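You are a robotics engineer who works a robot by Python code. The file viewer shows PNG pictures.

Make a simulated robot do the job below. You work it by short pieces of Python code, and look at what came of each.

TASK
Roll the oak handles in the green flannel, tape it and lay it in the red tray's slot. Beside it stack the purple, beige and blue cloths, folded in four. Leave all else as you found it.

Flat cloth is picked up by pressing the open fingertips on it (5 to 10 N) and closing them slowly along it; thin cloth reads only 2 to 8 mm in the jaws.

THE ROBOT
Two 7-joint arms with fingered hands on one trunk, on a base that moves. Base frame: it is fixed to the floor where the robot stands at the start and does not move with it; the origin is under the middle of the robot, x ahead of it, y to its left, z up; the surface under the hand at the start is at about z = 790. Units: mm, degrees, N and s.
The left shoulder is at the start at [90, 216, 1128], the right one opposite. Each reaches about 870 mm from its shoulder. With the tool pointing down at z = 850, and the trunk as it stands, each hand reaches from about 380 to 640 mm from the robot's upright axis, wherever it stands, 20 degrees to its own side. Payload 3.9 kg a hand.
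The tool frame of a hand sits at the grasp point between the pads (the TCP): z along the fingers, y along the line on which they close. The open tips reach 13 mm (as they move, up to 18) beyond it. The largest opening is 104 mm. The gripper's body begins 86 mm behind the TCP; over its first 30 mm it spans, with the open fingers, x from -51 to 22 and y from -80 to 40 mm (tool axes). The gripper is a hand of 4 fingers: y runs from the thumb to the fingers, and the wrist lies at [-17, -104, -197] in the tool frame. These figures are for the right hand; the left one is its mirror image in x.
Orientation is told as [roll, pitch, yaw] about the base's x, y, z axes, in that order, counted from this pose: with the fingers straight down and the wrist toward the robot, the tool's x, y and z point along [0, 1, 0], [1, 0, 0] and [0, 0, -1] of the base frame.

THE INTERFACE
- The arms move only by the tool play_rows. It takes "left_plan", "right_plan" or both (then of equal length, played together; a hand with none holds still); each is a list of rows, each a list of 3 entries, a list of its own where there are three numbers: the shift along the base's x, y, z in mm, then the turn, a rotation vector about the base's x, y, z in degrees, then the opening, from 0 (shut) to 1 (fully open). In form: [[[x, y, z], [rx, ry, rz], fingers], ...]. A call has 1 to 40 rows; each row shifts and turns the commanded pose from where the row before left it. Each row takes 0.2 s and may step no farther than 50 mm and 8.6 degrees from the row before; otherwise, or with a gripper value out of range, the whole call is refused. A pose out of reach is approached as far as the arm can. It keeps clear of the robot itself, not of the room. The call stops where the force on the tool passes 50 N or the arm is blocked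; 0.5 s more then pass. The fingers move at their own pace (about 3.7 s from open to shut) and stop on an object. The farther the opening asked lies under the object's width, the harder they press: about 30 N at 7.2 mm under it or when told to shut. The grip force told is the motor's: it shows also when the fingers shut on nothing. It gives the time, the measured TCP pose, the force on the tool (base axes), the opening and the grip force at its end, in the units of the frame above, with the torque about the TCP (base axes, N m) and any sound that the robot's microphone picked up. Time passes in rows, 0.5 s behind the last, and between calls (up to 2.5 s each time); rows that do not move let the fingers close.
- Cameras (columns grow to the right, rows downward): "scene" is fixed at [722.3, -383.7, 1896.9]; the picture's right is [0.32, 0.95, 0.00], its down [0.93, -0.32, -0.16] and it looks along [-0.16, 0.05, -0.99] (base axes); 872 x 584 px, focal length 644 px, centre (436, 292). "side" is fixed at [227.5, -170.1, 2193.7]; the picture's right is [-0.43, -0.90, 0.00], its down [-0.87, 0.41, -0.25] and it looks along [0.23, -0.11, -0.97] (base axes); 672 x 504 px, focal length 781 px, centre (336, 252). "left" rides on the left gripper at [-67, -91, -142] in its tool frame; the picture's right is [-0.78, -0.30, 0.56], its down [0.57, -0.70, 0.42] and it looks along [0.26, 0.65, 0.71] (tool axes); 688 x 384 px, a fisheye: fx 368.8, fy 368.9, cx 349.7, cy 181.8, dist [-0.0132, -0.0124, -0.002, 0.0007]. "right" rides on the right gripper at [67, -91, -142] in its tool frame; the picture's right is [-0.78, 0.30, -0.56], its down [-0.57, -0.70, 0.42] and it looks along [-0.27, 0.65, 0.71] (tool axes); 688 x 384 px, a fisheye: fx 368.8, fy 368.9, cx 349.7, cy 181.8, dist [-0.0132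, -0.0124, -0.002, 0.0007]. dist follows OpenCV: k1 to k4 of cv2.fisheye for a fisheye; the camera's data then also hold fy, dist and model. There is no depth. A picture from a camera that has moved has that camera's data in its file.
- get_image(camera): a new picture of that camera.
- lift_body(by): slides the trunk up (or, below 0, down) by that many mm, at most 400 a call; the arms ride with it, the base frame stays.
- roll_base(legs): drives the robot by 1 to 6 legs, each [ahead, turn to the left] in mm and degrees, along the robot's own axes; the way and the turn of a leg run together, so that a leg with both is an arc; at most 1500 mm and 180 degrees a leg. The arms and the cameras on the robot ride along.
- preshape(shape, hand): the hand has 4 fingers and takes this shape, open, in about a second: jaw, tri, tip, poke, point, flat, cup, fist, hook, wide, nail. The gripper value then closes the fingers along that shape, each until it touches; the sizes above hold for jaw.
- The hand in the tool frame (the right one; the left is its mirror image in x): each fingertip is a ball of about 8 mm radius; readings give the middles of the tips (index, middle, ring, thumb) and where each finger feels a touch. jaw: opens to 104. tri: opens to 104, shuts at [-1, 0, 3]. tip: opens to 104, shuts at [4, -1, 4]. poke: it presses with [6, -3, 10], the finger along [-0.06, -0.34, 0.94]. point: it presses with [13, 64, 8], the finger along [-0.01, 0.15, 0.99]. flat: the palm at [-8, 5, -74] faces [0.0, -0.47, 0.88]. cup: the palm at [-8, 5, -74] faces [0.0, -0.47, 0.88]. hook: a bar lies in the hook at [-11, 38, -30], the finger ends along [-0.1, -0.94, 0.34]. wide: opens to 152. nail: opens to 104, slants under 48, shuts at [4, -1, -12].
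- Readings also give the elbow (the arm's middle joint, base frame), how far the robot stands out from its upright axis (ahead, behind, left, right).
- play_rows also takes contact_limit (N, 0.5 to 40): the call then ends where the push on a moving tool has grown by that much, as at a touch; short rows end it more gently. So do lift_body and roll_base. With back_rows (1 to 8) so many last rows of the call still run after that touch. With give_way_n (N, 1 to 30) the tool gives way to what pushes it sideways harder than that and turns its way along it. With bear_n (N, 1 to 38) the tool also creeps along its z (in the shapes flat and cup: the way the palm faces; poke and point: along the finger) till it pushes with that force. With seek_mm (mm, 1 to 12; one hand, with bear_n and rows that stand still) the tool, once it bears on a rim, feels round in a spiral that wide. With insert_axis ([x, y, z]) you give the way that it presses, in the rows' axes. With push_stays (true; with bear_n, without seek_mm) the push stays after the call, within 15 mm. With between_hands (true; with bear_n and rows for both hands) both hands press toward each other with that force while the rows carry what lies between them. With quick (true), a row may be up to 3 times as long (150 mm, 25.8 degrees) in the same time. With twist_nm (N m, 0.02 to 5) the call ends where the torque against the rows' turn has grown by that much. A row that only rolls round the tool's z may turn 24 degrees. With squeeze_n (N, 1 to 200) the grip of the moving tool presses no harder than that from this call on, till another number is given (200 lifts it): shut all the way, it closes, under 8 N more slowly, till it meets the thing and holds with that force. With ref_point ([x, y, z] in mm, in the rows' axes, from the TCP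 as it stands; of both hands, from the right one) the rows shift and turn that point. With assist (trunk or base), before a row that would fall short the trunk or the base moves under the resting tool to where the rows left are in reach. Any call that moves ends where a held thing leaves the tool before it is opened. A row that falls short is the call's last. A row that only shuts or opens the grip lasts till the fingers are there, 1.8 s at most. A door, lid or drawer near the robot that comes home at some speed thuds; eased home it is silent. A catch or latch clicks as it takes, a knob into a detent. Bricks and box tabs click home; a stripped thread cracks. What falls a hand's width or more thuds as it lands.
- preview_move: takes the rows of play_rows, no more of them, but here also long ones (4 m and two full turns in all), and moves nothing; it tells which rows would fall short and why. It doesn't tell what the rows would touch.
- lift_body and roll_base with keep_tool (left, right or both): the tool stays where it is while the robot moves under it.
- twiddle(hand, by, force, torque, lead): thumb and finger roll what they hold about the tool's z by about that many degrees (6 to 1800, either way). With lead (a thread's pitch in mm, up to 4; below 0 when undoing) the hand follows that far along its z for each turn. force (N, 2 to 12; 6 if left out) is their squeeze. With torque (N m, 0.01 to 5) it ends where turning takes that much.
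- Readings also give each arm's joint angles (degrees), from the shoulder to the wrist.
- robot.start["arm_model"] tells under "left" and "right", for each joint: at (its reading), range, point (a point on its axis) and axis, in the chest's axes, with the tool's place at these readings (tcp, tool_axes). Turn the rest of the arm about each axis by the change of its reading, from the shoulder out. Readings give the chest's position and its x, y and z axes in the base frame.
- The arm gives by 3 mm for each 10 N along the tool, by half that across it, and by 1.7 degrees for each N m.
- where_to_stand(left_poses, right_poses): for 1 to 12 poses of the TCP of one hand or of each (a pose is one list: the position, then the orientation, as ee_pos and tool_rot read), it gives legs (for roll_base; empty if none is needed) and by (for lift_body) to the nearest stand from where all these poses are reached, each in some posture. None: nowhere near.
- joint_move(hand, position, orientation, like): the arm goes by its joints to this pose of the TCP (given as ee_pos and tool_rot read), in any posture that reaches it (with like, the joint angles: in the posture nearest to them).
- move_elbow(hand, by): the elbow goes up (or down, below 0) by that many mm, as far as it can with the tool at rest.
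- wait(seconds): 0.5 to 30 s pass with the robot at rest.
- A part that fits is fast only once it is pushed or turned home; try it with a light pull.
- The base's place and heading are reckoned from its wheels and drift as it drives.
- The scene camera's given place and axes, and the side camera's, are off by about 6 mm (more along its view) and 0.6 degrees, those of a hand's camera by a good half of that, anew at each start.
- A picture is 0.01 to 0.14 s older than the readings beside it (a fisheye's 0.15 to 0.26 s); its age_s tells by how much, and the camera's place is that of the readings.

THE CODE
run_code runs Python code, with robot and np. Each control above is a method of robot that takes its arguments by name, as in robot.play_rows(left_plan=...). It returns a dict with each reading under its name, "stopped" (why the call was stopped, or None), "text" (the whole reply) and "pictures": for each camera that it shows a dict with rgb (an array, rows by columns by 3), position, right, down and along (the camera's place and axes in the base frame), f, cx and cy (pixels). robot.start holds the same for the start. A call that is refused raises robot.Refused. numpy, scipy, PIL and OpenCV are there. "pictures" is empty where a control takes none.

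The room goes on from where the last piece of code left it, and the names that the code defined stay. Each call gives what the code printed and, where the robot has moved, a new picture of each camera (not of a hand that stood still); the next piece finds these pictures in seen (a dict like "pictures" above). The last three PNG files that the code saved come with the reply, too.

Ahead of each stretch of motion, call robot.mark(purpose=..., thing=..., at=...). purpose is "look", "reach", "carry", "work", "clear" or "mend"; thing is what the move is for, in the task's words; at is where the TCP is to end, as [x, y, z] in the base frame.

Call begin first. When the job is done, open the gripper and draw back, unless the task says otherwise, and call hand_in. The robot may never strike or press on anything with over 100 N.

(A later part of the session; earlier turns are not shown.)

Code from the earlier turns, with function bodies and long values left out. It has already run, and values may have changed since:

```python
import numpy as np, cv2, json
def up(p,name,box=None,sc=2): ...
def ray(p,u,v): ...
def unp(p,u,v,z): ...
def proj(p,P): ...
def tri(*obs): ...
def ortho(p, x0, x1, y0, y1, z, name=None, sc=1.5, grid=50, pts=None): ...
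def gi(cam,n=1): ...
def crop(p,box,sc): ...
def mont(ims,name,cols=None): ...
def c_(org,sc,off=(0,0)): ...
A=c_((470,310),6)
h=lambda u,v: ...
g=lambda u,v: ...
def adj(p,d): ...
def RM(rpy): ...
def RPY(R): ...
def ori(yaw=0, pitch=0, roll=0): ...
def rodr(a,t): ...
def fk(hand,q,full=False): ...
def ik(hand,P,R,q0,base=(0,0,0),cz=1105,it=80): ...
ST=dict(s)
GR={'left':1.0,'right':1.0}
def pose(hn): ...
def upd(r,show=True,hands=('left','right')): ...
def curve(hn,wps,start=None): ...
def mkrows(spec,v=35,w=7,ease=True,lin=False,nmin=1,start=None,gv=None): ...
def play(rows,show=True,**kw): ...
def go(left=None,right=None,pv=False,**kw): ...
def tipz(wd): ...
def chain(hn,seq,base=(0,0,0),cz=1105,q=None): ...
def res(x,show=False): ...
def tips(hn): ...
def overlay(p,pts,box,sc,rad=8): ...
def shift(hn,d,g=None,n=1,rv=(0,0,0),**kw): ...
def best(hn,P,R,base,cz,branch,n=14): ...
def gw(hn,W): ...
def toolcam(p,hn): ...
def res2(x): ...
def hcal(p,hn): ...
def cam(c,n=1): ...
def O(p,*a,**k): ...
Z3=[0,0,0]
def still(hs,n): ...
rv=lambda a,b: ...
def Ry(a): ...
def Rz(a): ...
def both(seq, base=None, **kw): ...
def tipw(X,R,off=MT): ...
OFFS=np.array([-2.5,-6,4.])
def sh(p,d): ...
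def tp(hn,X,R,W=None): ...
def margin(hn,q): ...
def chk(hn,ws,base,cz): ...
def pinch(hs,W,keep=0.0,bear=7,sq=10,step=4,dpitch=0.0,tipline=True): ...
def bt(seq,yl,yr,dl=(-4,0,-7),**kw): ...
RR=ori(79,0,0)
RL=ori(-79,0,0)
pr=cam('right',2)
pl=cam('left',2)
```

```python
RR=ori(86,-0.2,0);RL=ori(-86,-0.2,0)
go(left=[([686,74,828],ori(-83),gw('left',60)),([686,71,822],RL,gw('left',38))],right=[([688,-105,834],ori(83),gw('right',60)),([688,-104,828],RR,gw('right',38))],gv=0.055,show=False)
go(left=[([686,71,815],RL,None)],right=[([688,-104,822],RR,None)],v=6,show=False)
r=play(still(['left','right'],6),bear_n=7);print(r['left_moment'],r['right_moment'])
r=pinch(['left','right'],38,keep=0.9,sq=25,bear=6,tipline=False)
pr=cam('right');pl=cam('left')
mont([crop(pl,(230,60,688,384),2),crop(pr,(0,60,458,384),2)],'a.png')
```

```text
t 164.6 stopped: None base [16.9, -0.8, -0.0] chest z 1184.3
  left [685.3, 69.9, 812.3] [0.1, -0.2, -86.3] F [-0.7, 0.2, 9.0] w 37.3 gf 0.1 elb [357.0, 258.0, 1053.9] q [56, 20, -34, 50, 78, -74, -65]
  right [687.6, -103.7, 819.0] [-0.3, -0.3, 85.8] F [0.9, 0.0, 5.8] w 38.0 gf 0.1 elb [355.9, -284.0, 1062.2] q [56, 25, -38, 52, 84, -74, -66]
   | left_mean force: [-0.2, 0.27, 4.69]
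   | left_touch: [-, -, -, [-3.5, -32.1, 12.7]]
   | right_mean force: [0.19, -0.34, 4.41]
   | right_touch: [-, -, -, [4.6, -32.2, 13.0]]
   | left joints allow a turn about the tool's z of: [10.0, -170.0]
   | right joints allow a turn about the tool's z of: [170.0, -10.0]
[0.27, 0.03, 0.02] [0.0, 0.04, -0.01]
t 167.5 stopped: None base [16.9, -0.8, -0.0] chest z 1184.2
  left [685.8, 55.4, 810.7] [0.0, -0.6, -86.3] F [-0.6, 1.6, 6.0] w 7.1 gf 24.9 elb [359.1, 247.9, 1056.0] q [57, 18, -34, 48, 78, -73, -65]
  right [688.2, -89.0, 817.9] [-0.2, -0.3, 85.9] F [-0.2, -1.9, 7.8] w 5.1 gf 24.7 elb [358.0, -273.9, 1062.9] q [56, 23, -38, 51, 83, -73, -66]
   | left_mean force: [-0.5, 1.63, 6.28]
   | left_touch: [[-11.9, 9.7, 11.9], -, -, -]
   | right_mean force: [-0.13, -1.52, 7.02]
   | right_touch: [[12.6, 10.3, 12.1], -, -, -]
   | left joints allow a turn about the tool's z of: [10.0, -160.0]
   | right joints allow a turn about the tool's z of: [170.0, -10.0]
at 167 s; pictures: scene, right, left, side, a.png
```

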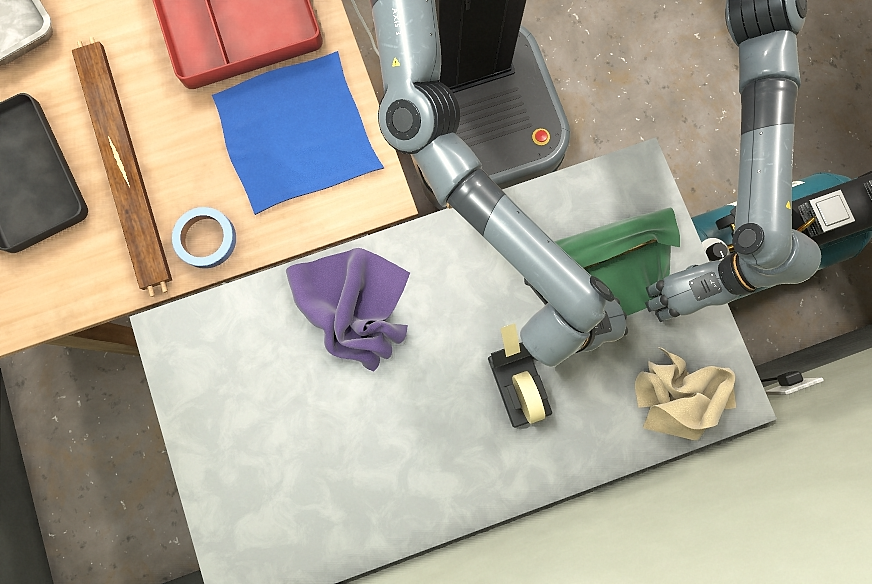

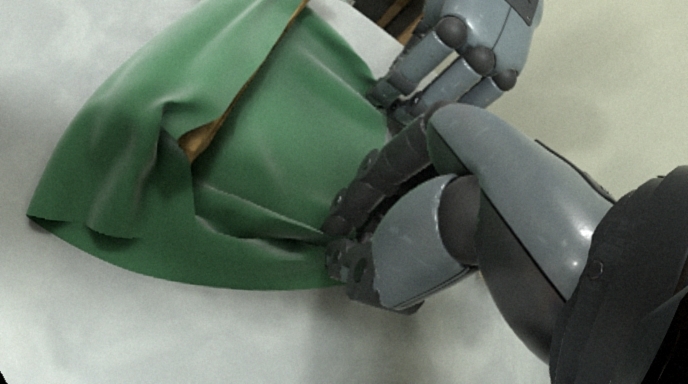

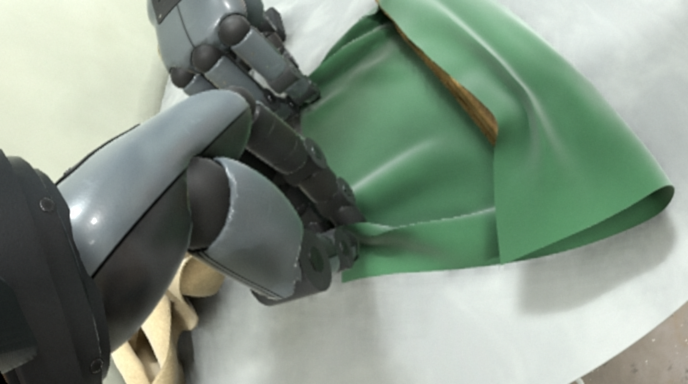

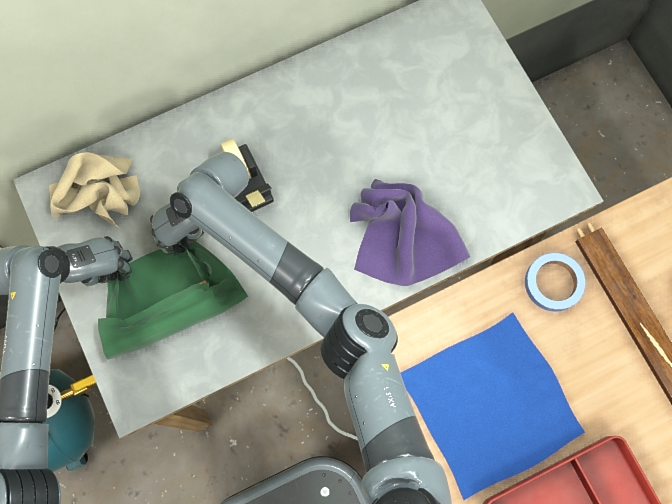

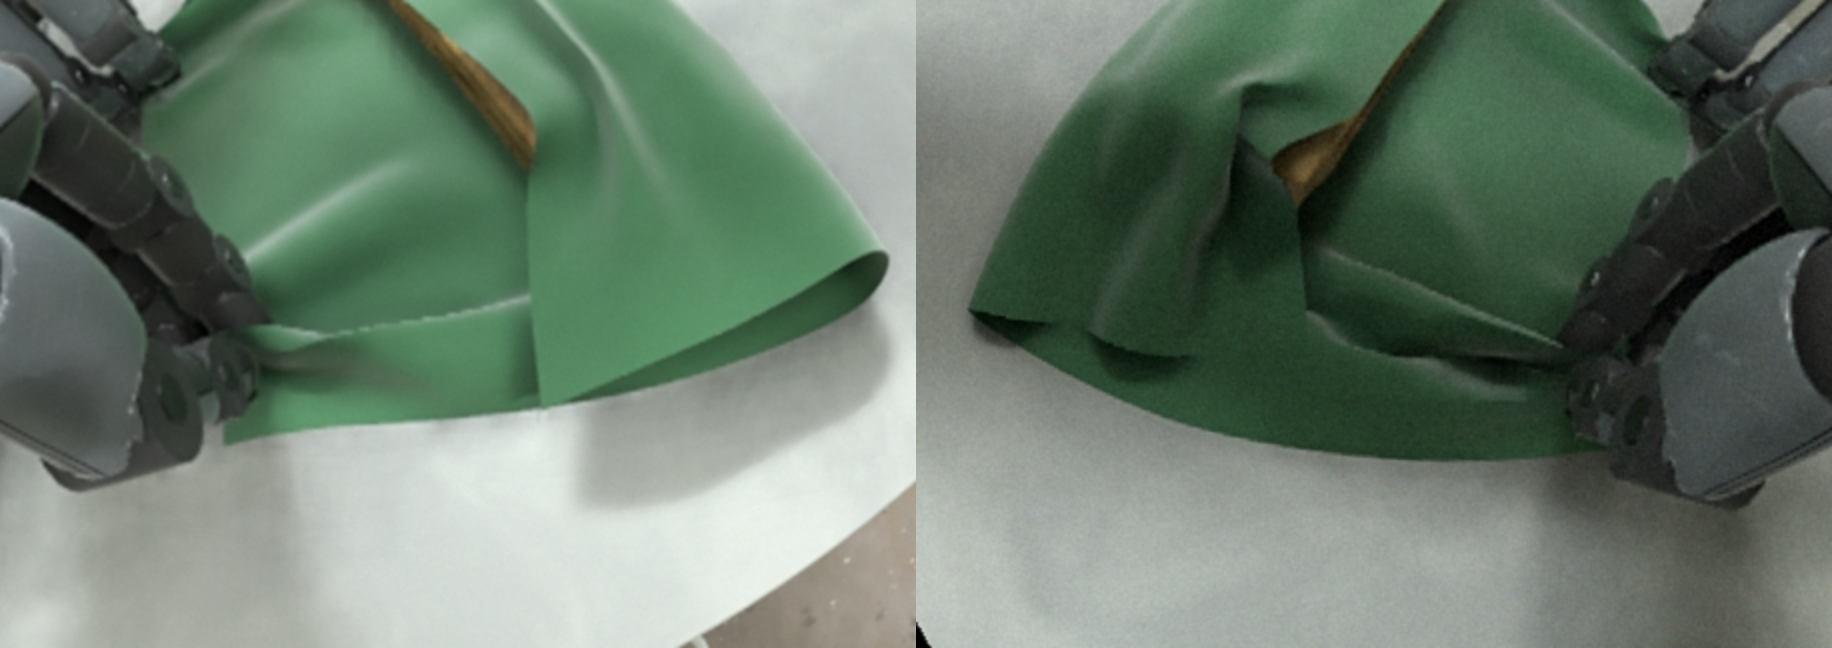

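```python
robot.mark(purpose='work',thing='green flannel far flap over the handles',at=[565,-89,858])
RR=ori(86,0,0);RL=ori(-86,0,0)
r=bt([(682,829,-2,None),(669,852,-14,None),(643,874,-30,None)],55,-89,dl=(-2.5,0,-6),v=[5,9,11],w=5)
pr=cam('right');pl=cam('left')
mont([crop(pl,(230,0,688,384),1.8),crop(pr,(0,0,458,384),1.8)],'a.png',2)
```

```text
t 170.3 stopped: None base [16.9, -0.8, -0.0] chest z 1183.8
  left [642.0, 56.1, 869.8] [29.7, -2.0, -86.3] F [-0.2, -0.4, -0.3] w 2.1 gf 25.6 elb [262.0, 351.0, 984.9] q [31, 33, -35, 103, 52, -57, -50]
  right [644.4, -88.2, 875.9] [-29.8, -1.8, 86.9] F [0.0, 0.5, -0.8] w 1.4 gf 25.2 elb [260.9, -381.9, 1007.0] q [32, 41, -36, 104, 60, -54, -52]
   | left joints allow a turn about the tool's z of: [230.0, -70.0]
   | right joints allow a turn about the tool's z of: [80.0, -220.0]
at 170 s; pictures: scene, right, left, side, a.png
```

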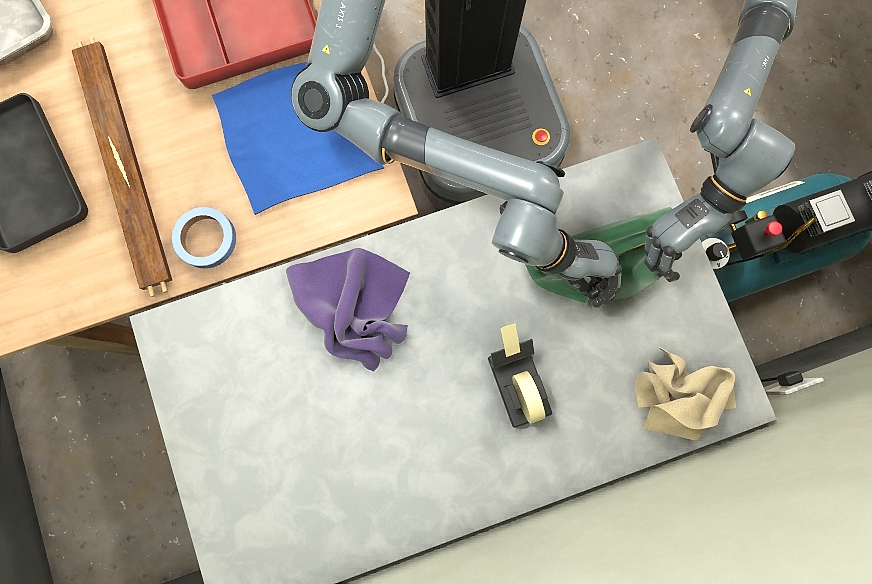

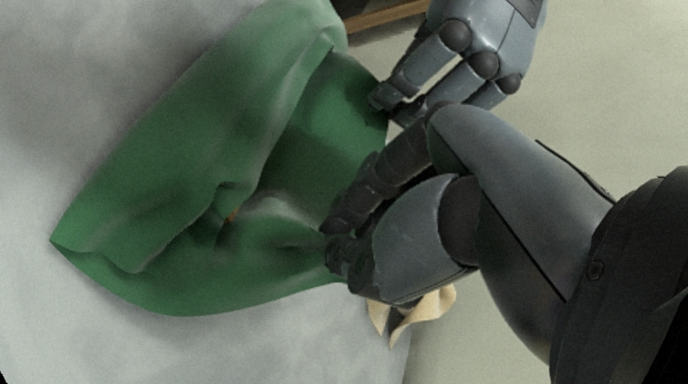

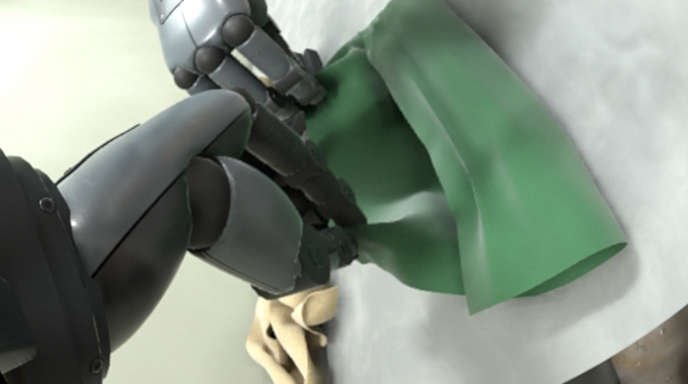

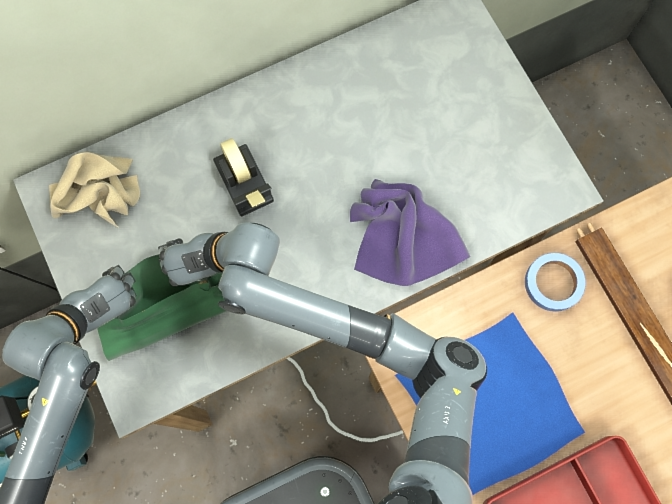

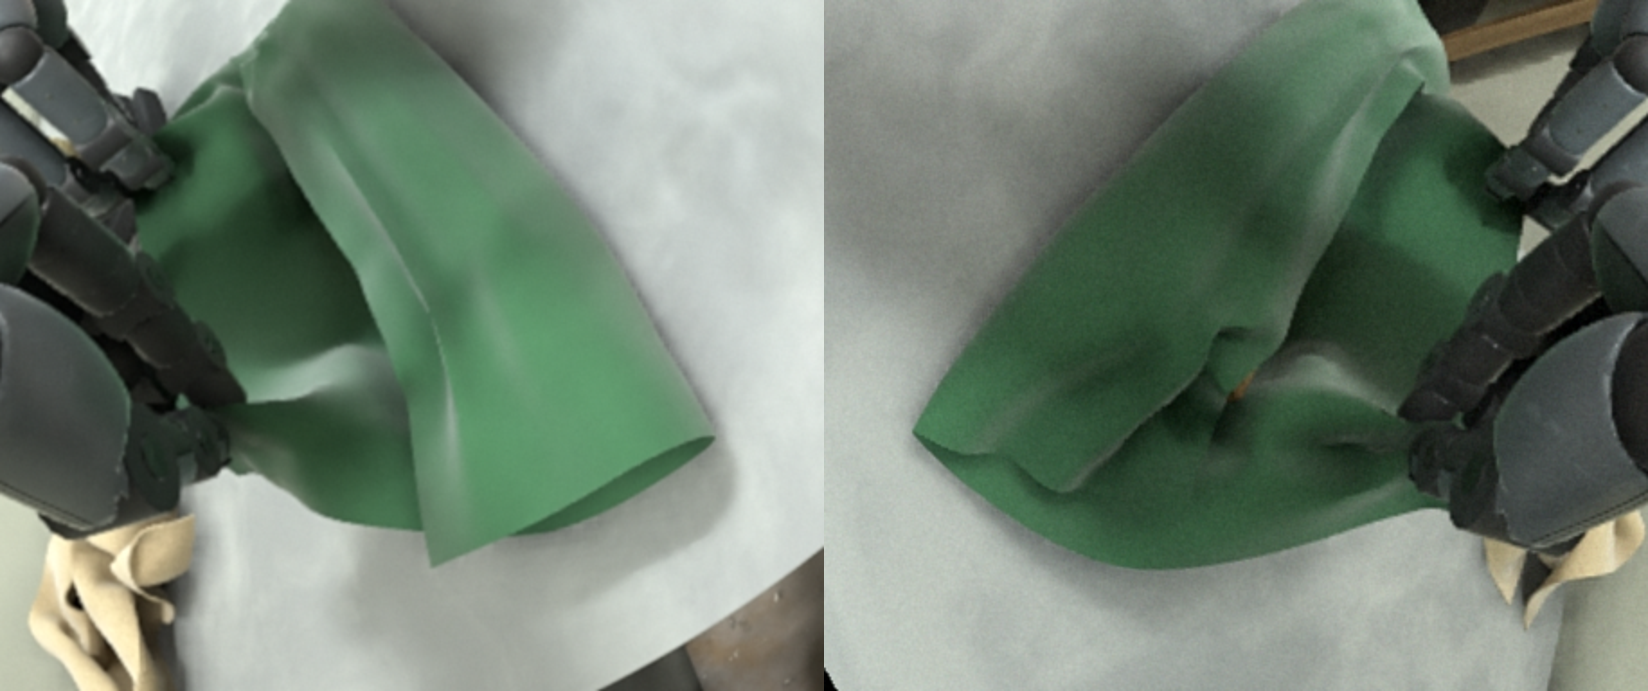

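```python
r=bt([(612,884,-46,None),(586,875,-58,None),(568,863,-64,None)],55,-89,dl=(-2.5,0,-5),v=9,w=4.5)
pr=cam('right');pl=cam('left');sd=sh(cam('side',2),OFFS);sc=sh(cam('scene',2),OFFS)
mont([O(sd,500,720,-180,130,845,sc=2.8,grid=20),O(sc,500,720,-180,130,845,sc=2.8,grid=20),crop(pl,(230,0,688,384),1.8),crop(pr,(0,0,458,384),1.8)],'a.png',2)
```

```text
t 173.2 stopped: None base [16.9, -0.8, -0.0] chest z 1183.8
  left [563.7, 54.2, 862.3] [64.0, -3.6, -88.1] F [-0.5, -0.6, -0.4] w 1.8 gf 24.9 elb [104.1, 354.0, 925.0] q [-1, 31, -39, 119, 8, -26, -55]
  right [567.3, -89.6, 867.8] [-63.9, -3.9, 88.1] F [0.7, 0.9, -1.6] w 1.4 gf 24.8 elb [102.1, -385.1, 942.8] q [-2, 37, -36, 121, 14, -24, -56]
   | left joints allow a turn about the tool's z of: [240.0, -50.0]
   | right joints allow a turn about the tool's z of: [60.0, -230.0]
at 173 s; pictures: scene, right, left, side, a.png
```

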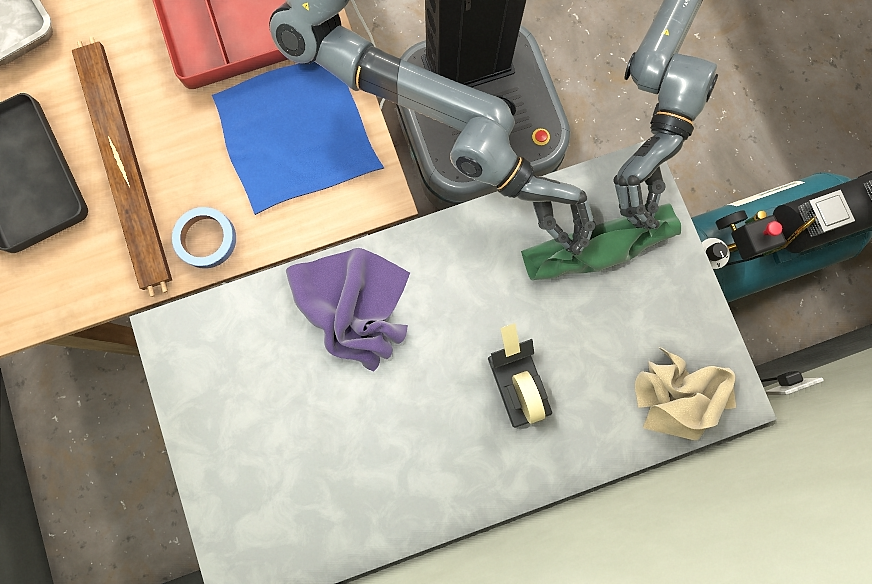

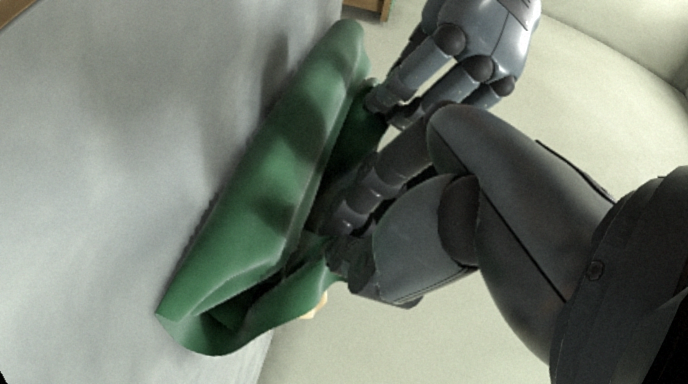

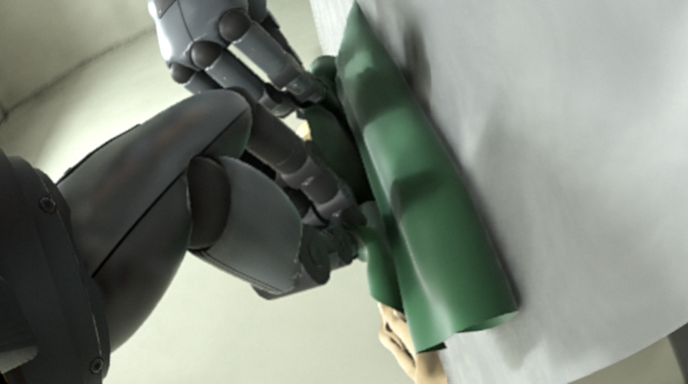

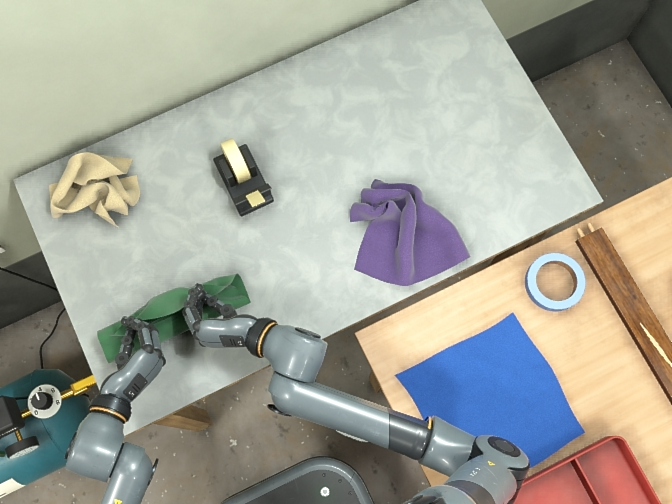

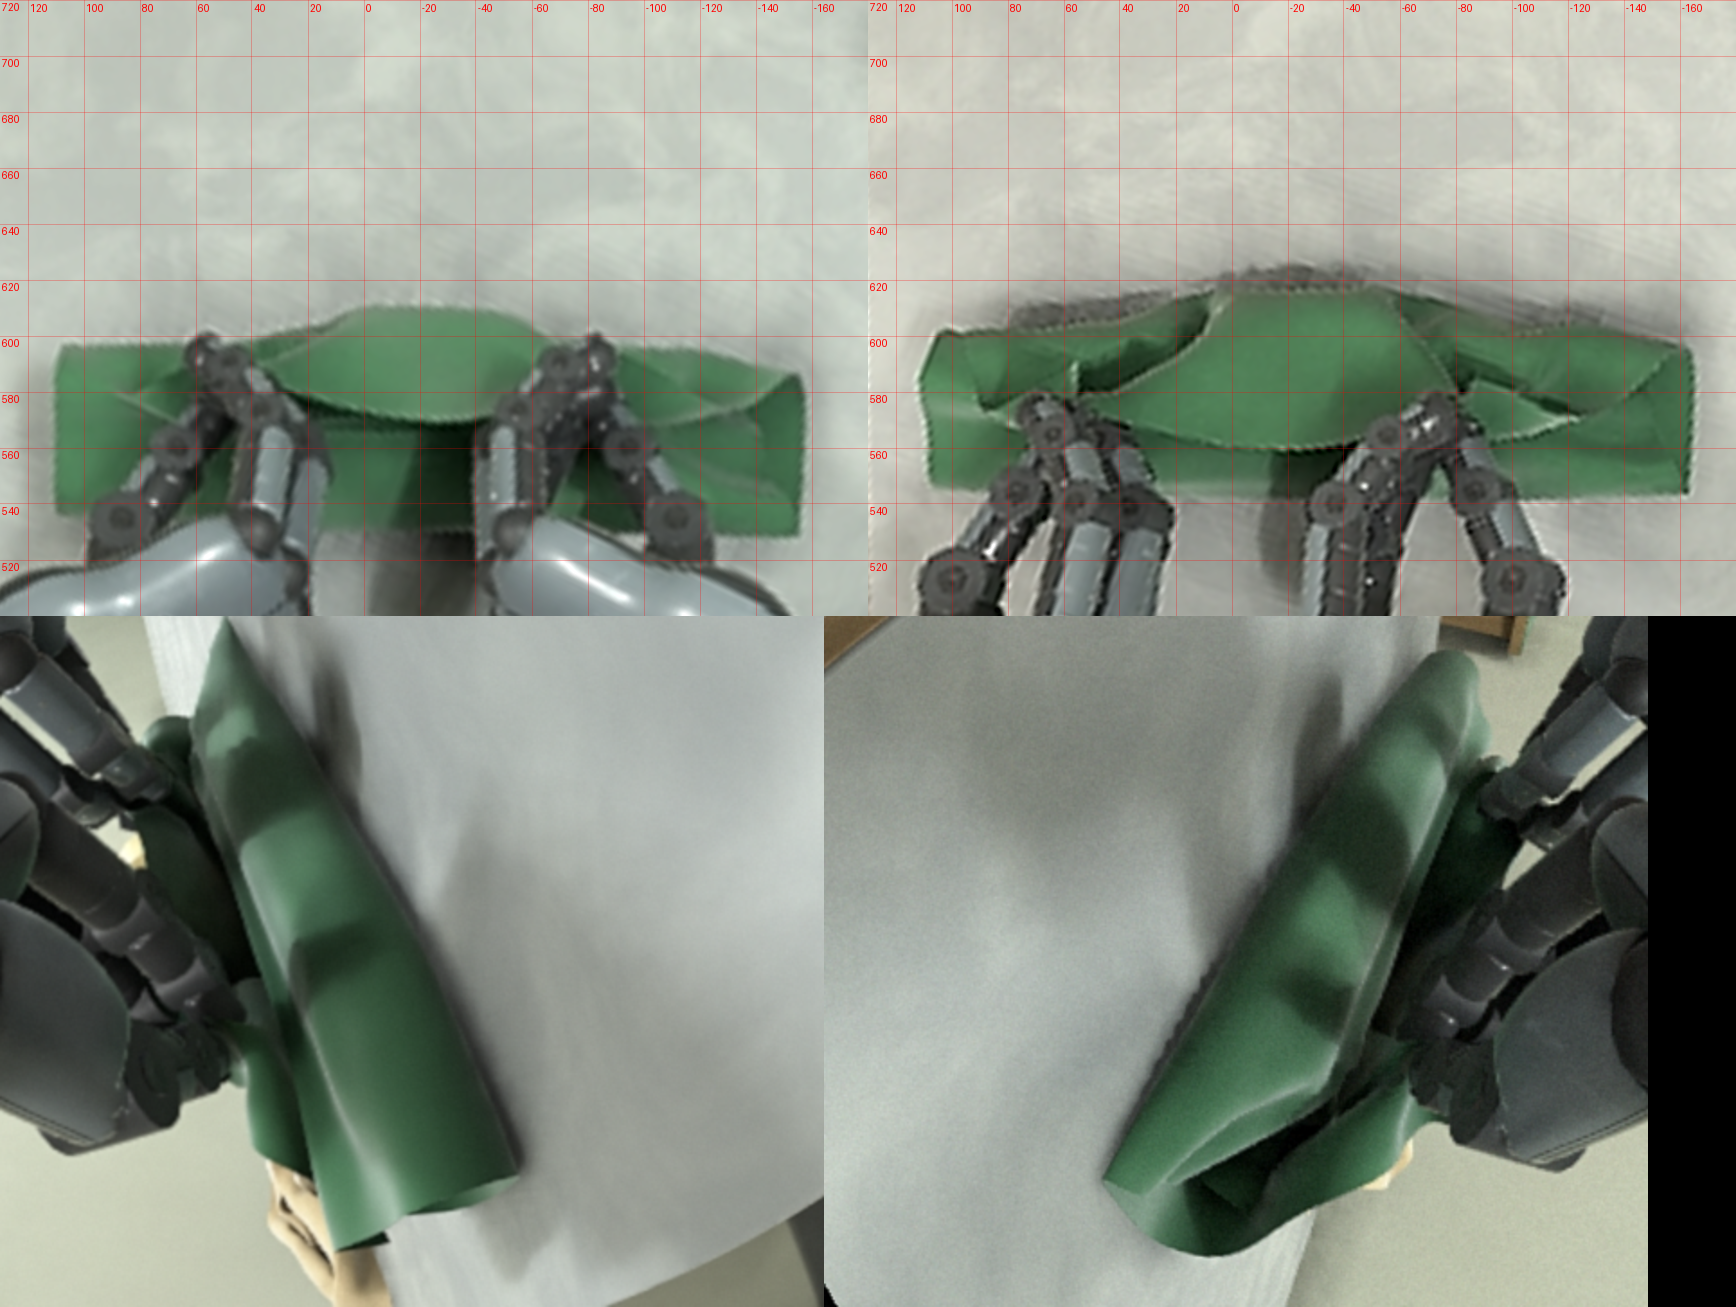

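```python
r=bt([(562,857,-64,None)],55,-89,dl=(-2.5,0,-5),v=4,show=False)
robot.mark(purpose='reach',thing='tape',at=[668,-238,918])
play({'right_plan':[[Z3,Z3,gw('right',22)]]},show=False)
go(right=[tp('right',[548,-92,885],Ry(-62)@RR,22),([560,-170,935],ori(45,-30,-25),gw('right',30)),([622,-238,960],ori(0,-39,0),gw('right',34))],v=[12,25,25],w=6.5)
pr=cam('right',2);pl=cam('left');sd=sh(cam('side',2),OFFS);sc=sh(cam('scene',2),OFFS)
mont([O(sd,500,720,-180,130,845,sc=2.8,grid=20),O(sc,500,720,-180,130,845,sc=2.8,grid=20),crop(pr,(200,80,500,384),2.2)],'a.png',2)
```

```text
t 179.8 stopped: None base [16.9, -0.8, -0.0] chest z 1183.4
  right [621.8, -238.2, 959.8] [0.2, -39.0, -0.2] F [0.3, 0.3, -0.9] w 32.4 gf 0.0 elb [105.0, -262.0, 895.9] q [-2, 8, -9, 122, -9, -44, 17]
   | right joints allow a turn about the tool's z of: [10.0, -300.0]
at 180 s; pictures: scene, right, left, side, a.png
```

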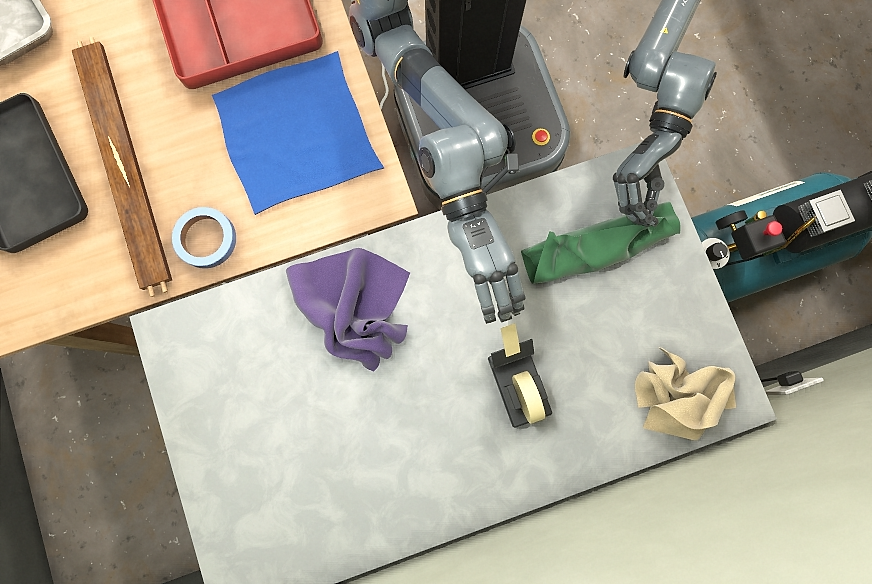

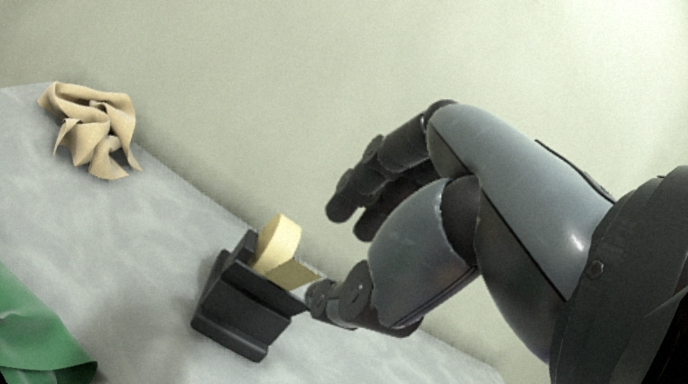

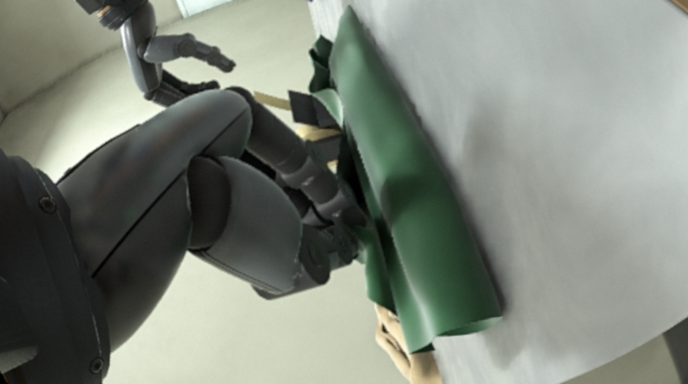

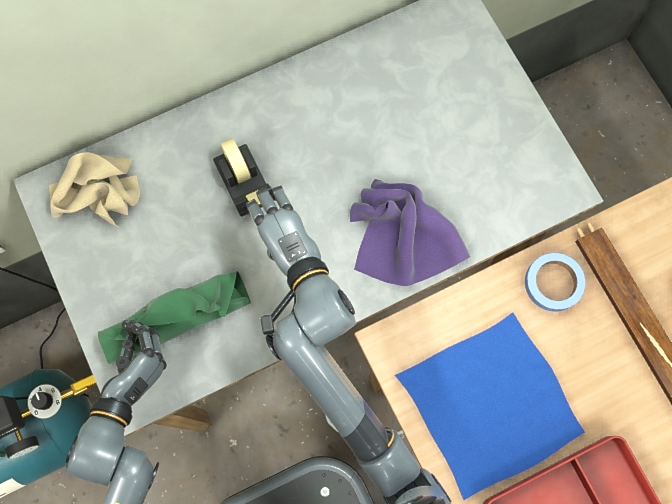

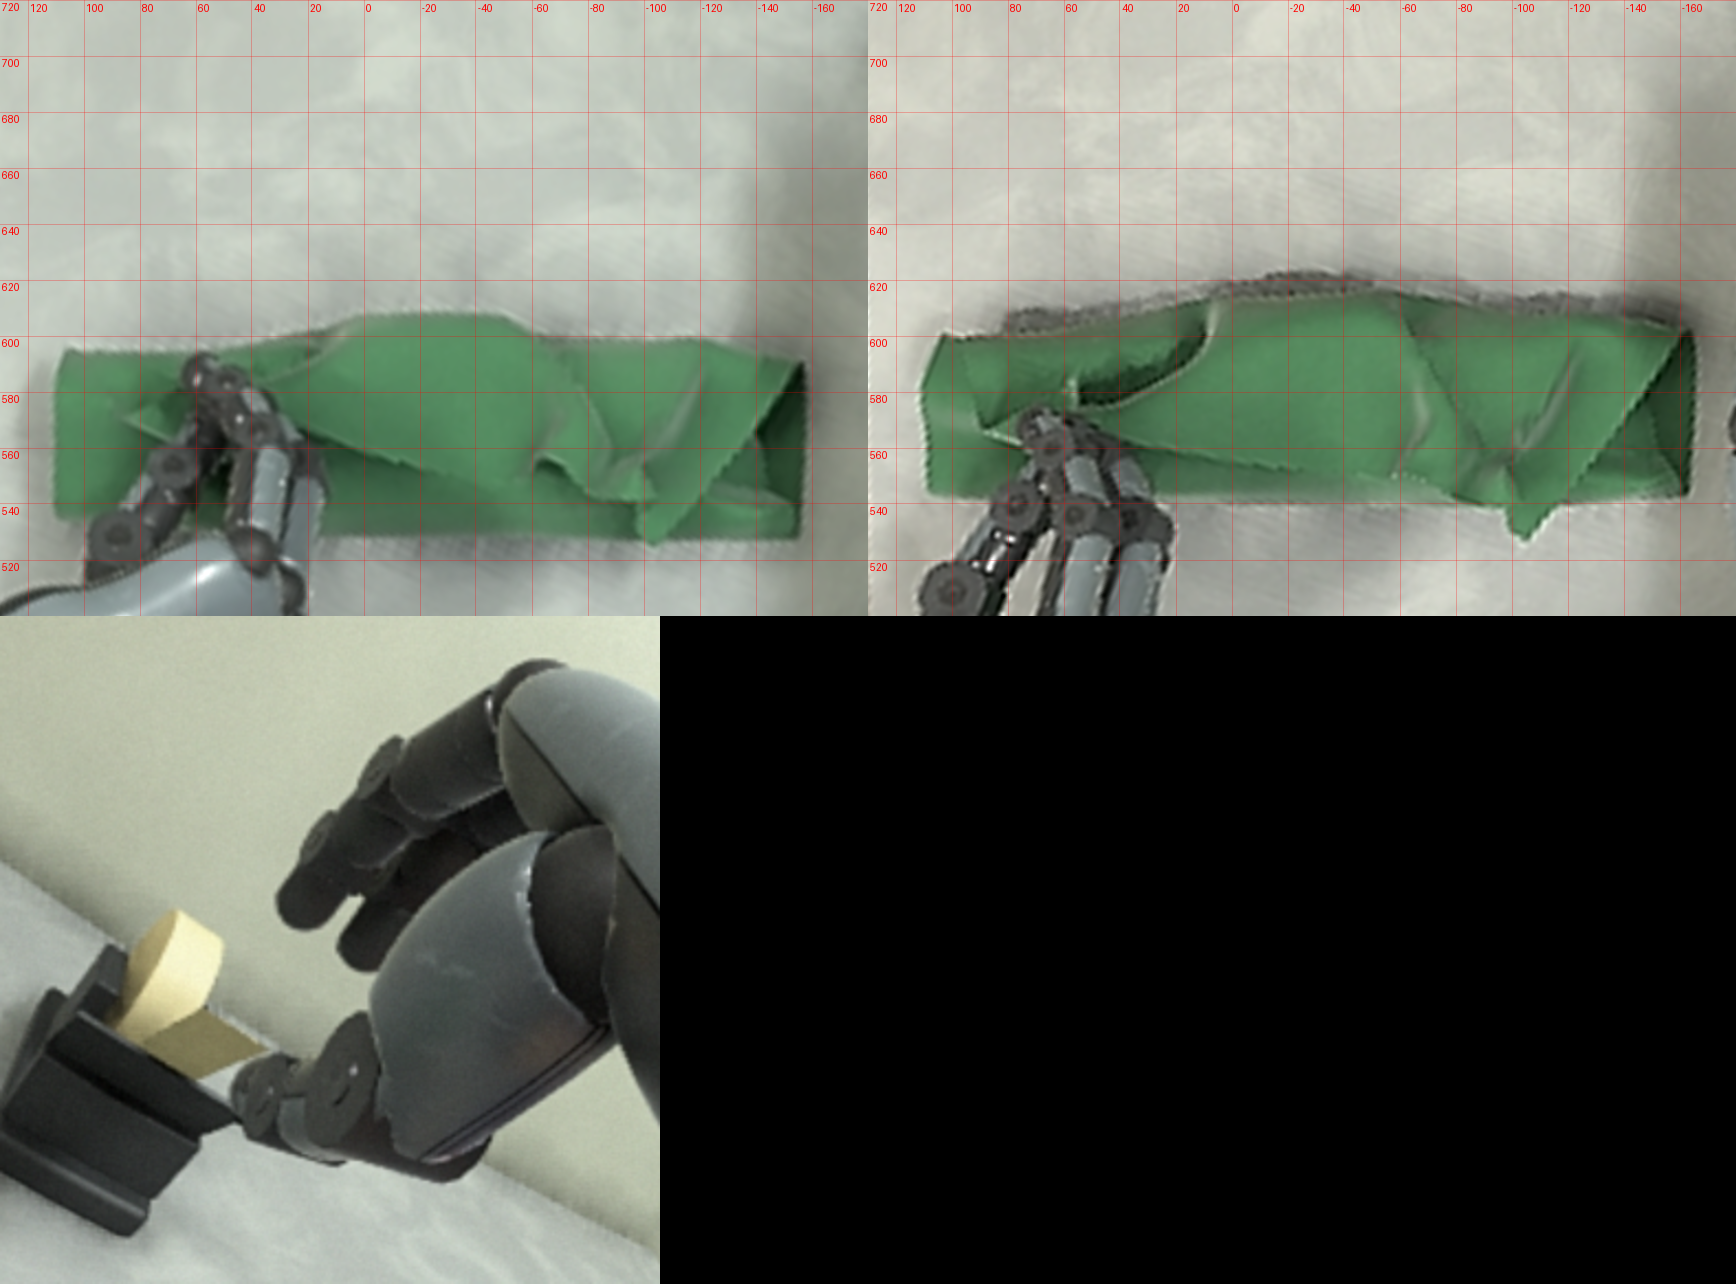

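```python
robot.mark(purpose='clear',thing='green flannel',at=[585,70,925])
play({'left_plan':[[Z3,Z3,gw('left',22)]]},show=False)
go(left=[tp('left',[545,58,880],Ry(-62)@RL,22),([588,80,925],ori(-80,0,10),gw('left',14))],v=[12,20],w=6.5)
k=c_((200,80),2.2,(0,616))
a1=k(207,1008);a2=k(271,1050)
sc=sh(cam('scene',3),OFFS);sd=sh(cam('side',3),OFFS)
print(tri((pr,*a1),(sc,*A(272,82))),tri((pr,*a2),(sc,*A(183,108))))
for nm,X in{'tip+y':[661,-226.4,926.3],'tip-y':[660,-250.4,927.9]}.items(): print(nm,proj(pr,X),a1,a2)
mont([O(sd,500,720,-180,130,845,sc=2.8,grid=20),O(sc,500,720,-180,130,845,sc=2.8,grid=20)],'a.png',2)
```

```text
t 183.9 stopped: None base [16.9, -0.8, -0.0] chest z 1183.9
  left [588.1, 79.8, 924.1] [10.0, 0.1, -80.2] F [-0.3, -0.2, -0.3] w 15.0 gf 0.0 elb [274.1, 356.0, 997.8] q [33, 34, -26, 109, 63, -80, -35]
   | left joints allow a turn about the tool's z of: [160.0, -140.0]
(array([ 660.3, -228.8,  926.8]), [2.3, 2.3]) (array([ 659.4, -251.7,  926.3]), [1.6, 1.6])
tip+y [287.87600512 253.50506331] (294.09090909090907, 258.18181818181813) (323.1818181818182, 277.27272727272725)
tip-y [321.174236   272.12239641] (294.09090909090907, 258.18181818181813) (323.1818181818182, 277.27272727272725)
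at 184 s; pictures: scene, left, side, a.png
```

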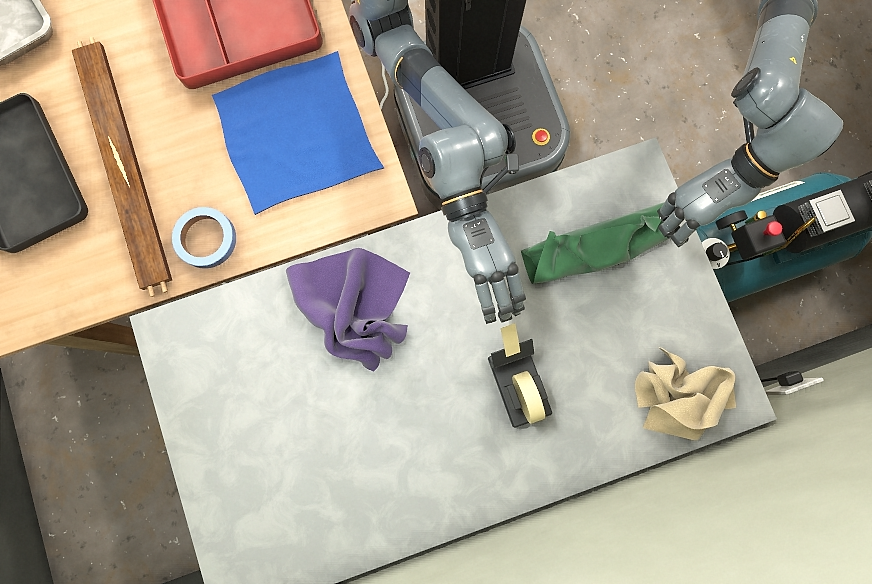

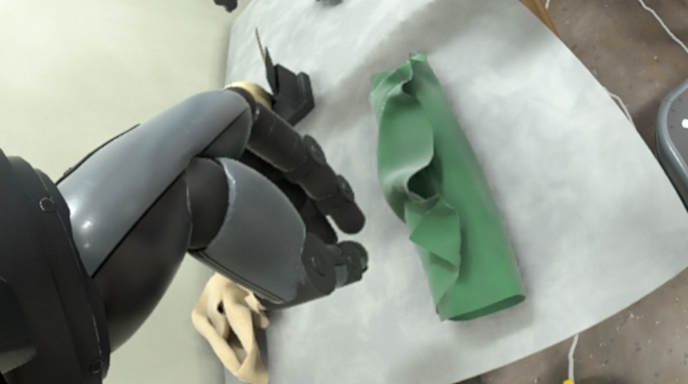

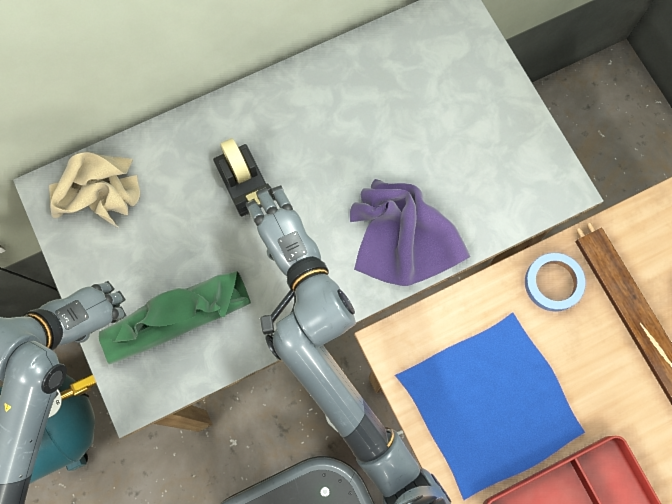

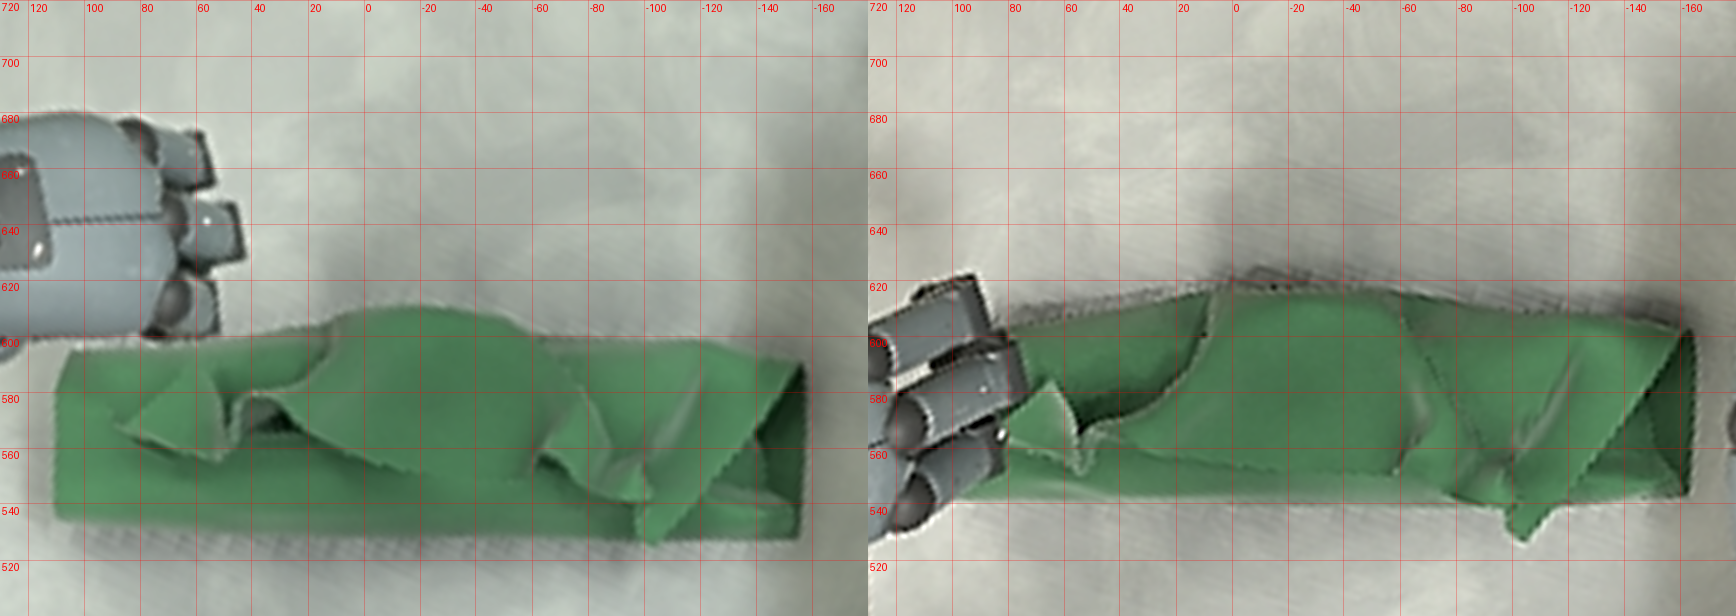

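```python
robot.mark(purpose='reach',thing='tape',at=[666.5,-239.5,918.7])
upd(robot.move_elbow(hand='right',by=80),hands=['right'])
RT=ori(0,-39,0)
go(right=[([645,-239.5,944],RT,gw('right',26)),([666.5,-239.5,918],RT,gw('right',22))],v=[12,8])
pr=cam('right',2);pl=cam('left',2)
mont([crop(pr,(230,150,430,350),4),crop(pl,(200,0,340,140),5)],'a.png',2)
```

```text
t 185.5 stopped: None base [16.9, -0.8, -0.0] chest z 1183.5
  right [622.8, -238.0, 959.8] [0.1, -39.1, -0.2] F [0.2, 0.3, -0.8] w 32.4 gf 0.1 elb [122.8, -419.2, 972.1] q [2, 45, -24, 120, -19, -43, 63]
t 187.3 stopped: None base [16.9, -0.8, -0.0] chest z 1183.5
  right [666.3, -239.9, 917.9] [0.2, -39.0, 0.1] F [-0.1, 0.4, -0.8] w 24.8 gf 0.0 elb [147.2, -394.0, 956.1] q [7, 39, -25, 106, -22, -36, 63]
   | right joints allow a turn about the tool's z of: [100.0, -330.0]
at 187 s; pictures: scene, right, side, a.png
```

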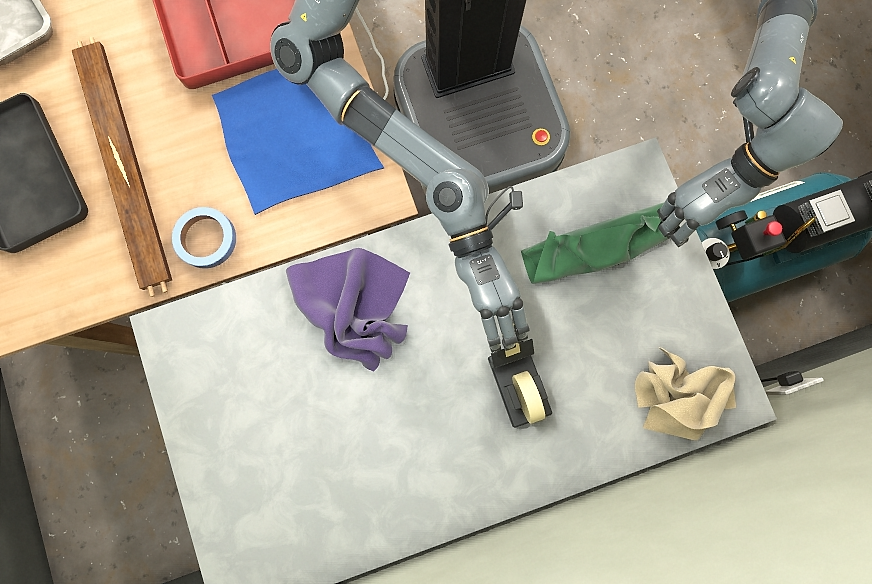

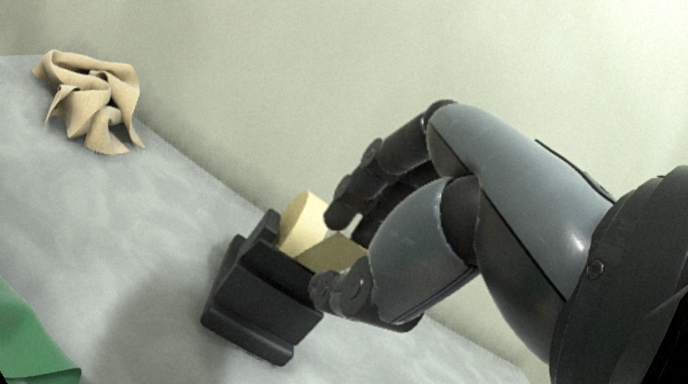

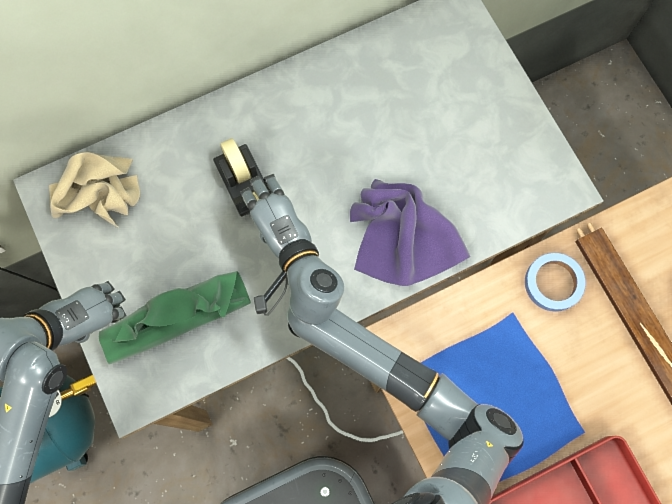

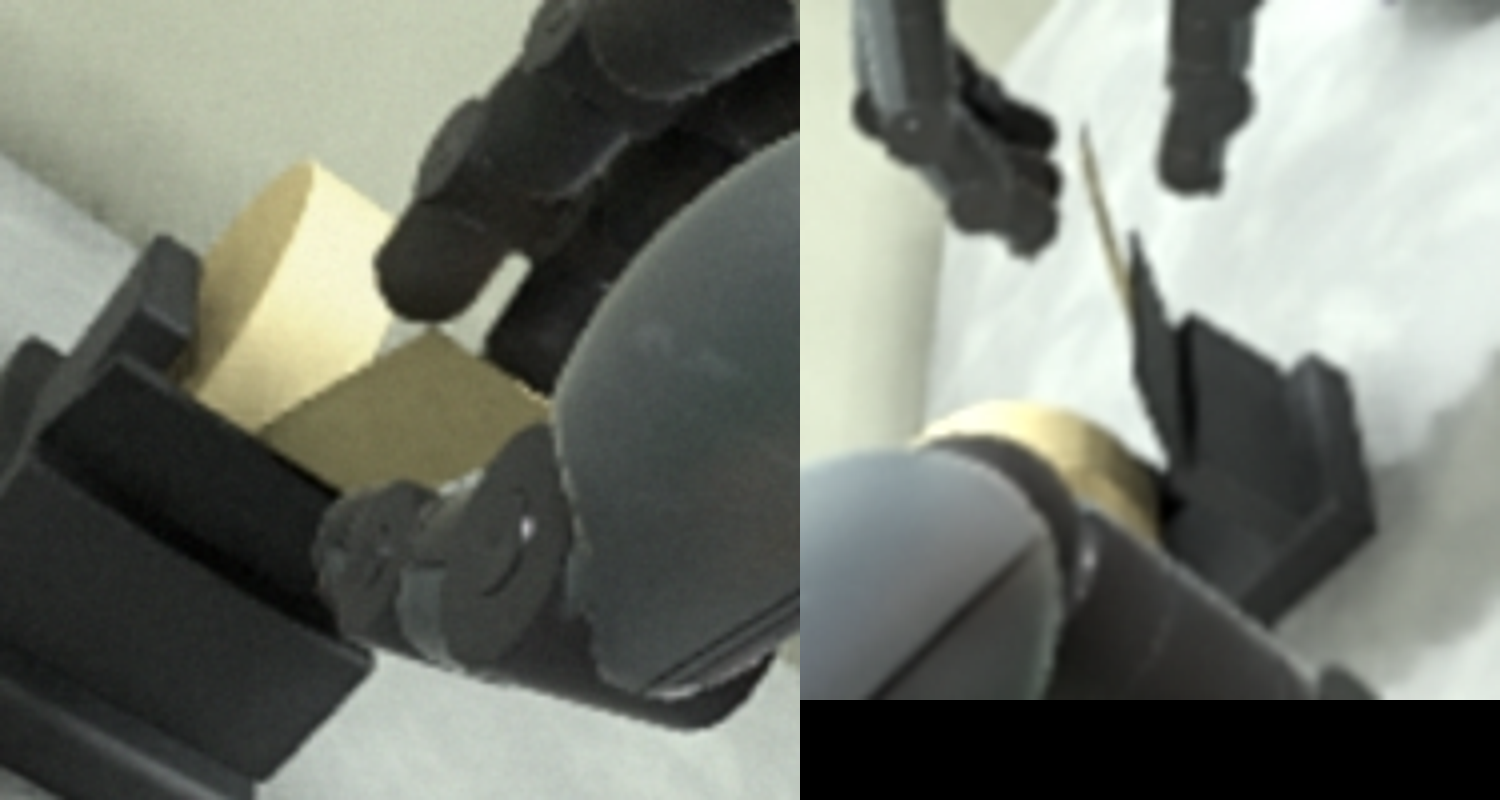

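```python
P,R=pose('right');t=toolcam(pr,'right')
for uv in[(230+433/4,150+326/4),(230+262/4,150+432/4)]:
    o,d=ray(t,*uv)
    for yy in(0,3,6): print(uv,(o+d*(yy-o[1])/d[1]).round(1))
print(R.T@(np.array([660.3,-228.8,926.8])-P),R.T@(np.array([703.5,-226.6,872.7])-P))
```

```text
(338.25, 231.5) [ 12.2   0.  -13.2]
(338.25, 231.5) [10.5  3.  -8.8]
(338.25, 231.5) [ 8.7  6.  -4.4]
(295.5, 258.0) [11.8  0.  32.1]
(295.5, 258.0) [10.  3. 38.]
(295.5, 258.0) [ 8.2  6.  43.9]
[ 11.14766866   0.95313857 -10.64147594] [13.03058727  0.48254384 58.59813092]
at 187 s; pictures: none, as the robot has not moved
```

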